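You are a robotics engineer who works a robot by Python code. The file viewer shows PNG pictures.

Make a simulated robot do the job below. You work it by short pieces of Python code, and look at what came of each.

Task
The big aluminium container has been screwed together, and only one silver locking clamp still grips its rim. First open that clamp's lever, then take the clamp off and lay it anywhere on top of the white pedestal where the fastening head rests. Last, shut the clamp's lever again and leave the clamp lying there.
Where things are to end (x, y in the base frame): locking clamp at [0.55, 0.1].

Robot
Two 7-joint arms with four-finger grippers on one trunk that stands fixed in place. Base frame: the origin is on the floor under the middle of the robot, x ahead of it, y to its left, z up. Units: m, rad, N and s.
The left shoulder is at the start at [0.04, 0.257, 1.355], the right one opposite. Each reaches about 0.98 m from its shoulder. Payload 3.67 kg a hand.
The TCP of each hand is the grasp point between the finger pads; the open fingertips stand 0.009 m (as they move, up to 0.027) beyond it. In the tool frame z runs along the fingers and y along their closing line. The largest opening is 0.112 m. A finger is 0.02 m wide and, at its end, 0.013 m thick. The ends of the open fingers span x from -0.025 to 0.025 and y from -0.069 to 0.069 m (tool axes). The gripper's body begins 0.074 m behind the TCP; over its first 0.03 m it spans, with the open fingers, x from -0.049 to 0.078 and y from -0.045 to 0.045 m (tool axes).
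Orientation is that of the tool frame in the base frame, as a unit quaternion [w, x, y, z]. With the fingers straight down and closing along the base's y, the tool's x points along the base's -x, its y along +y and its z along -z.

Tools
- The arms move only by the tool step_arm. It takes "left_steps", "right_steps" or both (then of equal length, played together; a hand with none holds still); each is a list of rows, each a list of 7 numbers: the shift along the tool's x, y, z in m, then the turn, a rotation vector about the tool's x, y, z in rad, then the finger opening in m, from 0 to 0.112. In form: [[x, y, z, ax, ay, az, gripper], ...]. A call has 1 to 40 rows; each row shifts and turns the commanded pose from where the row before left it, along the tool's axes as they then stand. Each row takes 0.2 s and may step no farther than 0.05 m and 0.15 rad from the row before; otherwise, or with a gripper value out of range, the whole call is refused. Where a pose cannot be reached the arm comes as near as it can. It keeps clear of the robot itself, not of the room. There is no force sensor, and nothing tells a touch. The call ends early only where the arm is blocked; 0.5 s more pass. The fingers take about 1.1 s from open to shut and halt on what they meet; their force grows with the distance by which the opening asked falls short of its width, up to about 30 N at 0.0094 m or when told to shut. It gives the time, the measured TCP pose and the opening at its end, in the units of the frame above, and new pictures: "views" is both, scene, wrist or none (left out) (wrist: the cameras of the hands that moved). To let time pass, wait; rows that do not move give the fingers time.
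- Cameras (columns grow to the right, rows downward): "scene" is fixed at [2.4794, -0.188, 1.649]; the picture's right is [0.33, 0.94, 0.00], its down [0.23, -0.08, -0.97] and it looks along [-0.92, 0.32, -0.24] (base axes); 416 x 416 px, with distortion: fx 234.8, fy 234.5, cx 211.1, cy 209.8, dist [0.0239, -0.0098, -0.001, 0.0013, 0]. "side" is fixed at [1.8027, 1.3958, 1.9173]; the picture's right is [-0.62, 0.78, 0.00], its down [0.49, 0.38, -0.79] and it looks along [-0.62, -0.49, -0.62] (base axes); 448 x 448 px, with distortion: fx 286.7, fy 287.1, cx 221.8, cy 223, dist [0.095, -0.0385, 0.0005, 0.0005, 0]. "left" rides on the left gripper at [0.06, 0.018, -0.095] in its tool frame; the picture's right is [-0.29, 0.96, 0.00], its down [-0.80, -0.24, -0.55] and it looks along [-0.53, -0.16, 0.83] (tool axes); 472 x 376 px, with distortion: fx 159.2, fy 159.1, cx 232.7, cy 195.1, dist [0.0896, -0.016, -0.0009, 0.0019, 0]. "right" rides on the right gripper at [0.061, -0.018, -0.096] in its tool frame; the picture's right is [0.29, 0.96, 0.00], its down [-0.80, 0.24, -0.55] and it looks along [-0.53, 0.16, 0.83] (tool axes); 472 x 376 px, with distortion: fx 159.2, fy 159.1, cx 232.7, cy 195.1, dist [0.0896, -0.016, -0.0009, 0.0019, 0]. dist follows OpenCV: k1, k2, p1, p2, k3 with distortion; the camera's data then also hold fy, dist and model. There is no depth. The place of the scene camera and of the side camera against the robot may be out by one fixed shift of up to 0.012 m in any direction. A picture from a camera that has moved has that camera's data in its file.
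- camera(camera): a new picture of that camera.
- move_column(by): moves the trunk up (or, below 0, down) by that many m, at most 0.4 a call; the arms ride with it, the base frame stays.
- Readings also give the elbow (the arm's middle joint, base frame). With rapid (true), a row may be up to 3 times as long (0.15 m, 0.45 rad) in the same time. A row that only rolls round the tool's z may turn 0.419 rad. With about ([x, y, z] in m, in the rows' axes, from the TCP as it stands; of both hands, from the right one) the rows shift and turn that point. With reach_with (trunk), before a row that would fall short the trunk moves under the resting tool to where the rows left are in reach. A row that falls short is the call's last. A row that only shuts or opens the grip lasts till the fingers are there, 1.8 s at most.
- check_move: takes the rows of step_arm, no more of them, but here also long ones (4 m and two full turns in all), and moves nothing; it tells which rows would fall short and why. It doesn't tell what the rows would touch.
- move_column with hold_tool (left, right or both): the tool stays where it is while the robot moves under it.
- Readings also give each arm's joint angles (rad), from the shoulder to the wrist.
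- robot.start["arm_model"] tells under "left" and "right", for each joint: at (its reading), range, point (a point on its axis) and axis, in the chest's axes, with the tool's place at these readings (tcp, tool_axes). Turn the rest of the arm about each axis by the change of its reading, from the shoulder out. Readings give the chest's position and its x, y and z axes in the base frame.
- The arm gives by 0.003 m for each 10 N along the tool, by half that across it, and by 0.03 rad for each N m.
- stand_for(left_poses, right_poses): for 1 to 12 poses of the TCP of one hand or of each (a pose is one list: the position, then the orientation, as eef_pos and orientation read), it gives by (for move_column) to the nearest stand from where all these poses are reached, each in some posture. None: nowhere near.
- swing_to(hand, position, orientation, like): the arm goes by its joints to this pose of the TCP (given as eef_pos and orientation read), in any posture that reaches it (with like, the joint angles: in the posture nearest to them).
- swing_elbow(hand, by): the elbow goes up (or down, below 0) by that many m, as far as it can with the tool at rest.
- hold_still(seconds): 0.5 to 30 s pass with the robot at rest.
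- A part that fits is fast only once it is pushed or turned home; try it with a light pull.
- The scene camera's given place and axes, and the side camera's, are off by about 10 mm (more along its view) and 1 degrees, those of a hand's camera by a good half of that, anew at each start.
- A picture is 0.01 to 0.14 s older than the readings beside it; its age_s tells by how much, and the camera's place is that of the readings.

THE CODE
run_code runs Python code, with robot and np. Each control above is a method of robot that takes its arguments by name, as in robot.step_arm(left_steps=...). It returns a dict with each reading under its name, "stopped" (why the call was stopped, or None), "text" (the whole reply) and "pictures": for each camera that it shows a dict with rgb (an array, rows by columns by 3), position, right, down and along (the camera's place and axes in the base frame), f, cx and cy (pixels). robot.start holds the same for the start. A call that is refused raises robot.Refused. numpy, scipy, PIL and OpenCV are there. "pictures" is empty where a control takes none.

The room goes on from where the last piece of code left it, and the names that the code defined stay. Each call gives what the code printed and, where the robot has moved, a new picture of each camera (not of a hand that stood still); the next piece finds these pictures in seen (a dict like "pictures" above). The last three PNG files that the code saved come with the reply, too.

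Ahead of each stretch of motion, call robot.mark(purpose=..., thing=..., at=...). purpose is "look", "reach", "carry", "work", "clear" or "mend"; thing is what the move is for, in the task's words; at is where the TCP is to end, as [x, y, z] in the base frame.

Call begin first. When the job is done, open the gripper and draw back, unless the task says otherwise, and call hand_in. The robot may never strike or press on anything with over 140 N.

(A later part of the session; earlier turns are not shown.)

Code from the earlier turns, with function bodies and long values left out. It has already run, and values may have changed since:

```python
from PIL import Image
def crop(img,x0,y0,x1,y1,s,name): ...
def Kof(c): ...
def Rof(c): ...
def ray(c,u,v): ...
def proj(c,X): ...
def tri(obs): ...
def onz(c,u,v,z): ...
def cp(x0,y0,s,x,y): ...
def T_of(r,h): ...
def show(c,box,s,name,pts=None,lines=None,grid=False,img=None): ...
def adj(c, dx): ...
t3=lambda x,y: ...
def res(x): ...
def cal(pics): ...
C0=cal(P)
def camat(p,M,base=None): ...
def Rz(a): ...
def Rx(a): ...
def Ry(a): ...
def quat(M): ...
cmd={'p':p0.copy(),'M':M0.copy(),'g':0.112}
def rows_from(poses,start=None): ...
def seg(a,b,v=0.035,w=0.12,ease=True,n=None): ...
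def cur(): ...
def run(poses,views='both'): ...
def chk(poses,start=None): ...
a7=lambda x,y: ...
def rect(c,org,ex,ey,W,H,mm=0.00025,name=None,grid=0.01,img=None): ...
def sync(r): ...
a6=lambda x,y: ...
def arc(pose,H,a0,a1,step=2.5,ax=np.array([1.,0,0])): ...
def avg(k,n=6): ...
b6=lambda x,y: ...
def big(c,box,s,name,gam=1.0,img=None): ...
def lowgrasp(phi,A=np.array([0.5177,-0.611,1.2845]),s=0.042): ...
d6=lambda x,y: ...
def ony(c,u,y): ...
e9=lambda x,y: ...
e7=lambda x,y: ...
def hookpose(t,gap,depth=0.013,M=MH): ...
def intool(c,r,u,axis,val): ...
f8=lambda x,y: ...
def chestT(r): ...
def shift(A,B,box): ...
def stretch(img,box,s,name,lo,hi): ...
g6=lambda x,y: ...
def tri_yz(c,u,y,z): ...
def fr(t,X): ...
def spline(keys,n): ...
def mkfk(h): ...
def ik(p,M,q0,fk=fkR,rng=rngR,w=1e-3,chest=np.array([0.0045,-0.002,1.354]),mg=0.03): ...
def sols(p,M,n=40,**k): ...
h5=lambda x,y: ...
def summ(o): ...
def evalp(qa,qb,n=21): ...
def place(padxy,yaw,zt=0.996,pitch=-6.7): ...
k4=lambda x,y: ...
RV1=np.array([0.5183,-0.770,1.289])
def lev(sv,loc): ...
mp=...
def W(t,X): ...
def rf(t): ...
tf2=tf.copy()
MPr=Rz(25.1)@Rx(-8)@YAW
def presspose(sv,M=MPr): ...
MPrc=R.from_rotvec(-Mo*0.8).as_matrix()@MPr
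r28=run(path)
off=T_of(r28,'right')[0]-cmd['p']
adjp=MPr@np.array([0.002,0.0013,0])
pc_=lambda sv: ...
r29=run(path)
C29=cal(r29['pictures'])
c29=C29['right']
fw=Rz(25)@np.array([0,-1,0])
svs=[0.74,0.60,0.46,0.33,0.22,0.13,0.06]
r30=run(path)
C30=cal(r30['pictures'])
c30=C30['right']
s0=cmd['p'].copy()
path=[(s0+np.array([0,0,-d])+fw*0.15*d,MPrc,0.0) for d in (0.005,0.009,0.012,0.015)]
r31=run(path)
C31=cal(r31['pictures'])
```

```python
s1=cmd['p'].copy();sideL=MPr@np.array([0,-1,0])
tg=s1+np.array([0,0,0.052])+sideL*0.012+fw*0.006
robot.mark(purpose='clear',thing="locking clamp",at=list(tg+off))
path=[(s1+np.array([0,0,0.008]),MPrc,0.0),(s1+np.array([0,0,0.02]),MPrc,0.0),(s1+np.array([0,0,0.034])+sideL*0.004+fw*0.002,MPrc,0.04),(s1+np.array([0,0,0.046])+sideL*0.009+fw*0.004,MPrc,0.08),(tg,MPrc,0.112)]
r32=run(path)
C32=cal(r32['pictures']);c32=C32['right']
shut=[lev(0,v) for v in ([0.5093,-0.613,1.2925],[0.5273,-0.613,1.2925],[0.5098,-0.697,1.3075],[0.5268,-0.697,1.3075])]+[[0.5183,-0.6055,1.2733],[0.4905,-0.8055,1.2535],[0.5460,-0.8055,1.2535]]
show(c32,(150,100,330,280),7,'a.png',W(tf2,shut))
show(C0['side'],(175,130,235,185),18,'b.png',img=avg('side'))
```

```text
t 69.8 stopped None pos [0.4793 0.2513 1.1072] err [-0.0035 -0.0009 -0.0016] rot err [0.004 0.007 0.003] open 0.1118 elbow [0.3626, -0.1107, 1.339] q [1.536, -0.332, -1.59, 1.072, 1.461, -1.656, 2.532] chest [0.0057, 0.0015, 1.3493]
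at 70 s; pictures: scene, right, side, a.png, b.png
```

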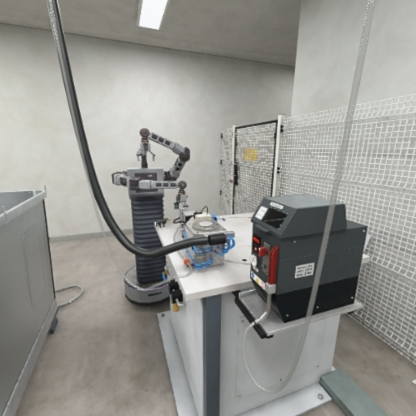

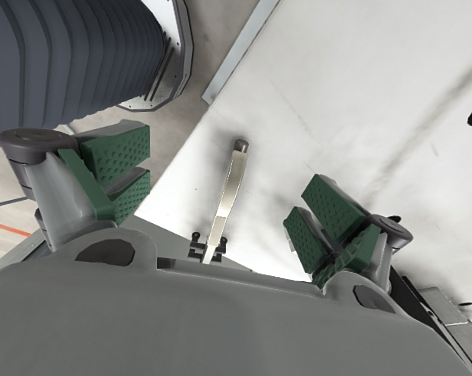

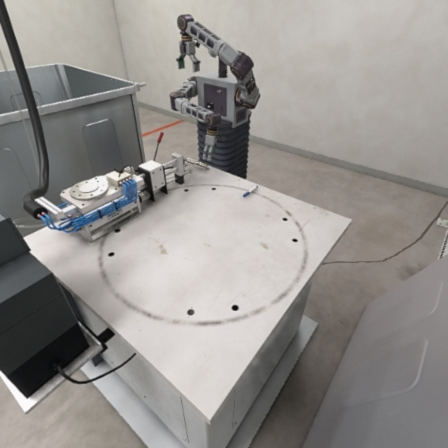

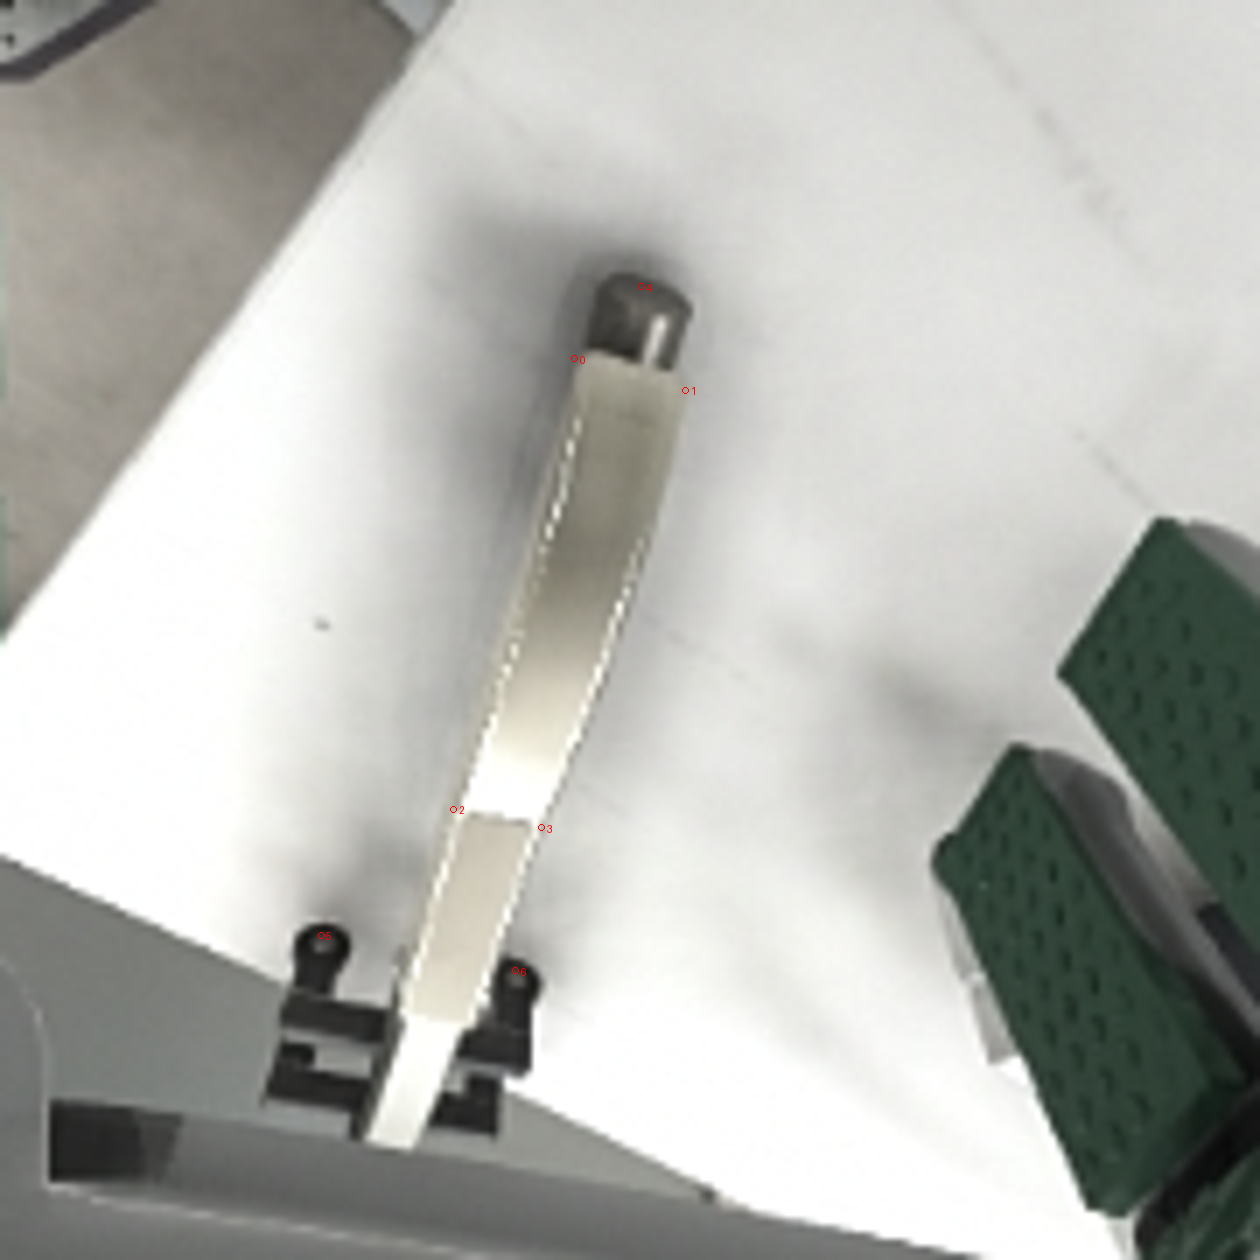

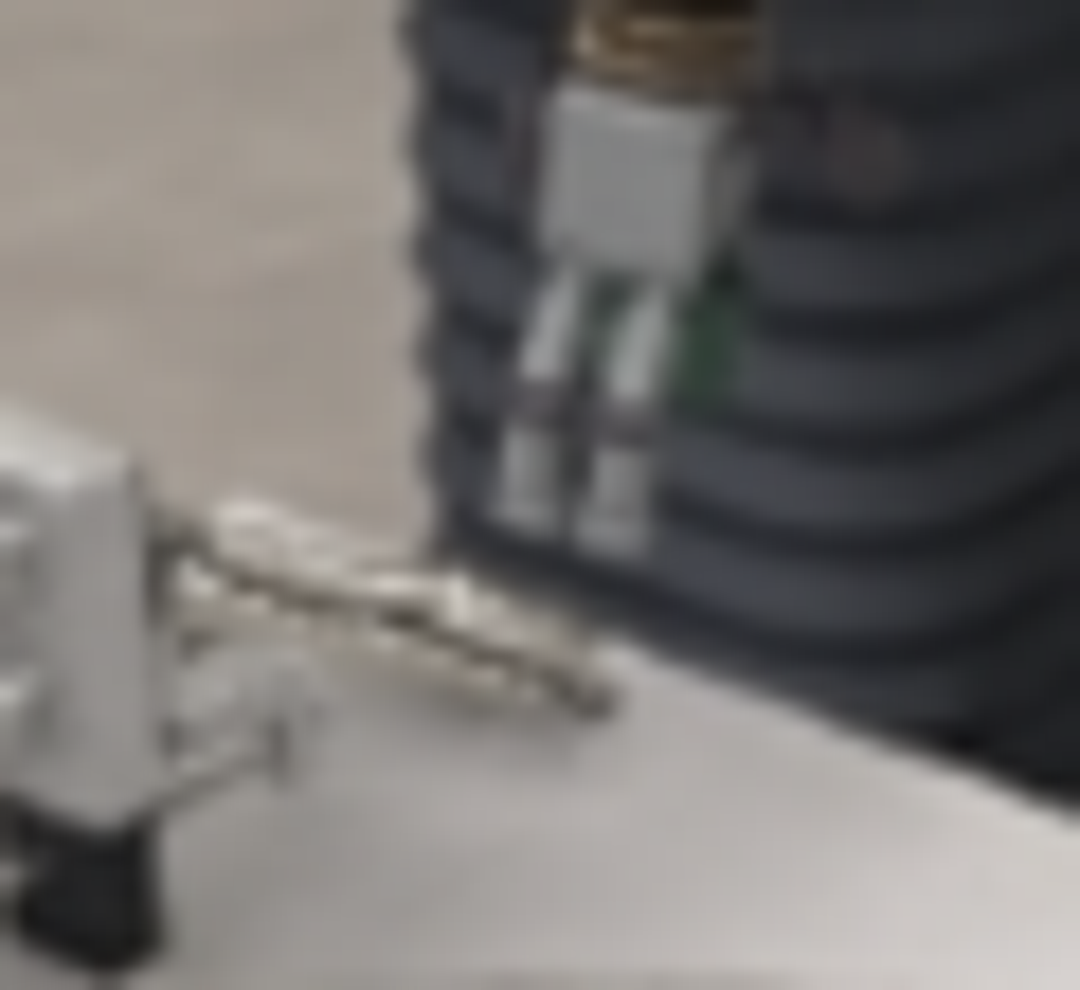

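```python
tg=np.array([0.425,0.175,1.18])-off
robot.mark(purpose='clear',thing="locking clamp",at=list(tg+off))
path=seg(cur(),(tg,MPrc,0.112),v=0.035);chk(path)
r33=run(path)
C33=cal(r33['pictures']);c33=C33['right']
a33=np.mean([robot.camera(camera='right')['pictures']['right']['rgb'].astype(float) for _ in range(6)],0).astype('u1')
prof=[[0.5093,-0.757,1.312],[0.5093,-0.697,1.3075],[0.5093,-0.66,1.31],[0.5093,-0.63,1.301],[0.5093,-0.613,1.2925],[0.5273,-0.613,1.2925]]
low=[[0.5108,-0.772,1.270],[0.5108,-0.628,1.2685],[0.5108,-0.628,1.2815]]
show(c33,(235,95,335,245),8,'a.png',img=a33)
show(c33,(235,95,335,245),8,'b.png',W(tf2,shut),img=a33,lines=[W(tf2,prof),W(tf2,low)])
print('clamp middle',W(tf2,[0.5183,-0.738,1.285]).round(3),'rivet',W(tf2,RV1).round(3))
Image.fromarray(avg('side')).resize((1120,1120),Image.BICUBIC).save('c.png')
```

```text
every row is in reach
t 71.3 stopped None pos [0.426  0.1751 1.1819] err [-0.0026 -0.0012 -0.0015] rot err [0.004 0.007 0.   ] open 0.1118 elbow [0.388, -0.1988, 1.3709] q [1.625, -0.075, -1.485, 1.524, 1.557, -1.777, 2.724] chest [0.0052, 0.0021, 1.3473]
clamp middle [[0.544 0.138 1.034]] rivet [[0.557 0.109 1.041]]
at 71 s; pictures: scene, right, side, a.png, b.png, c.png
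```

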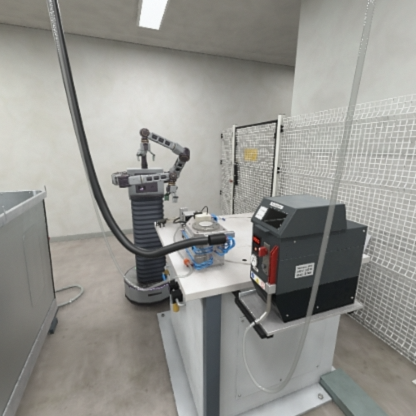

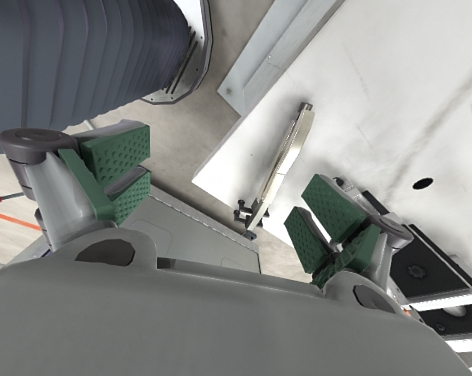

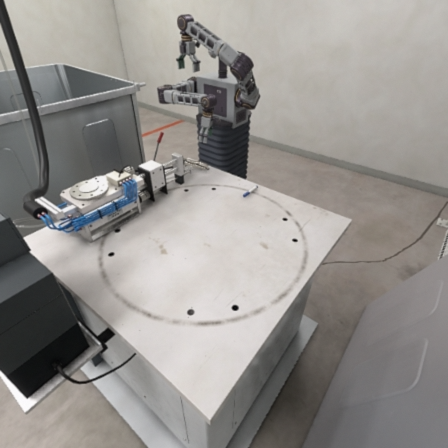

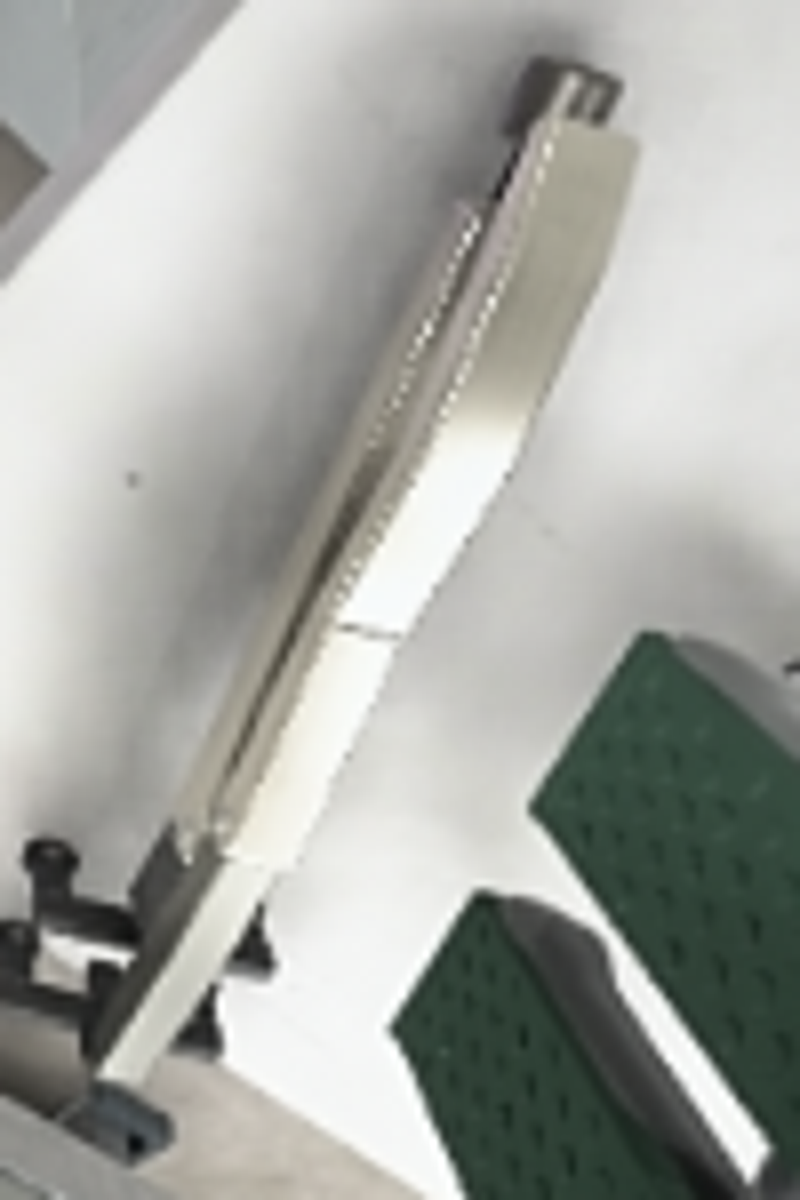

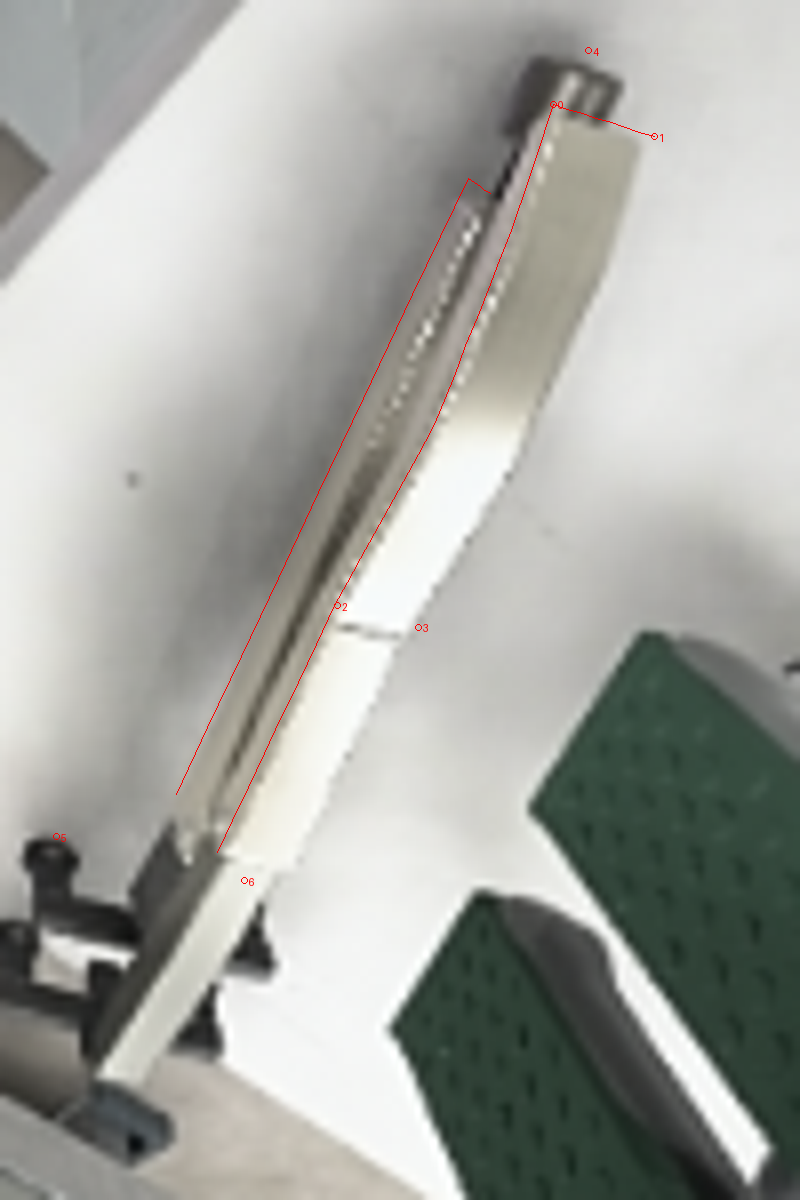

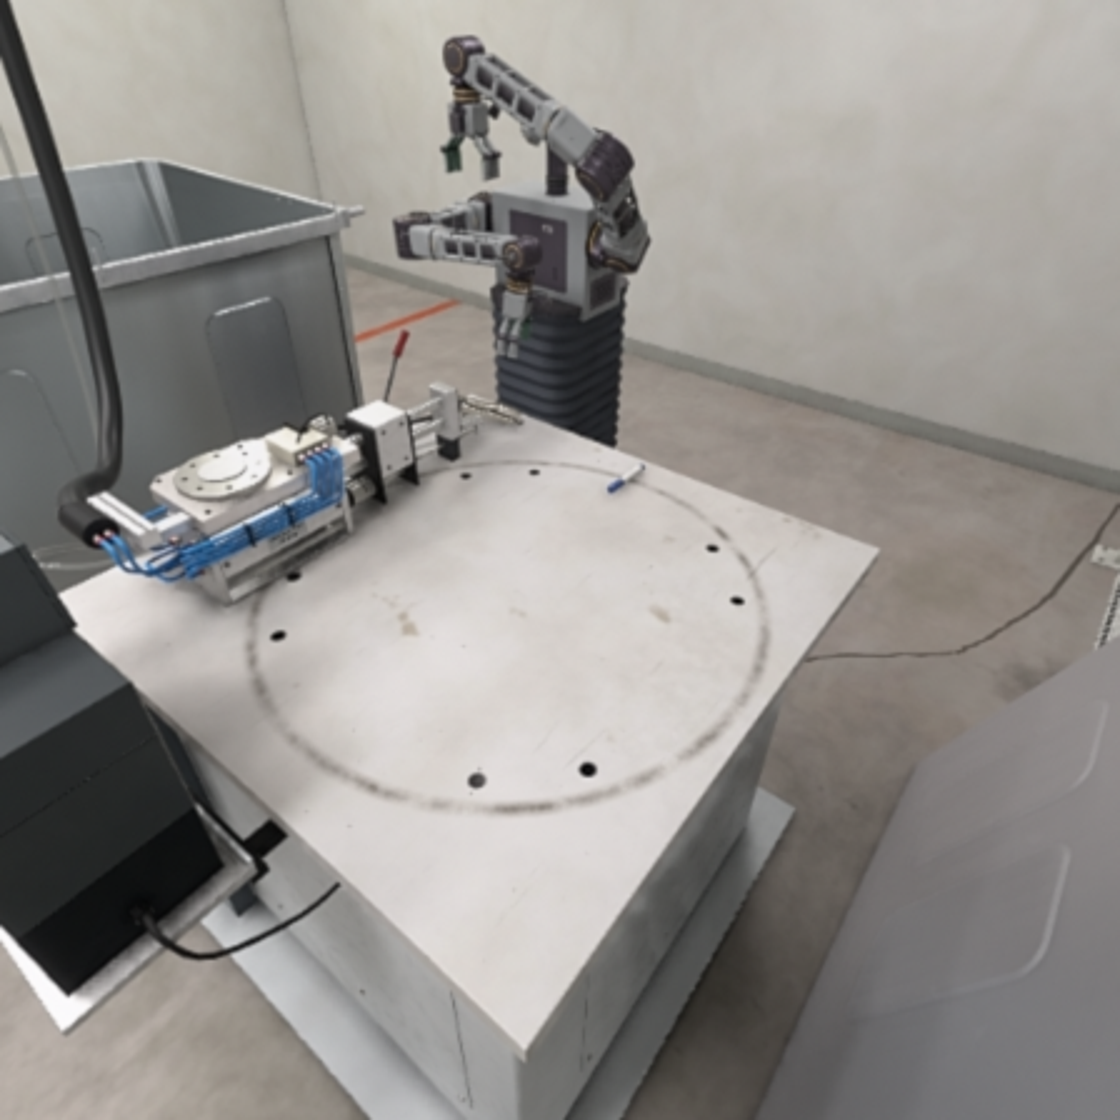

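Request:
hand_in()

```text
Handed in.
```

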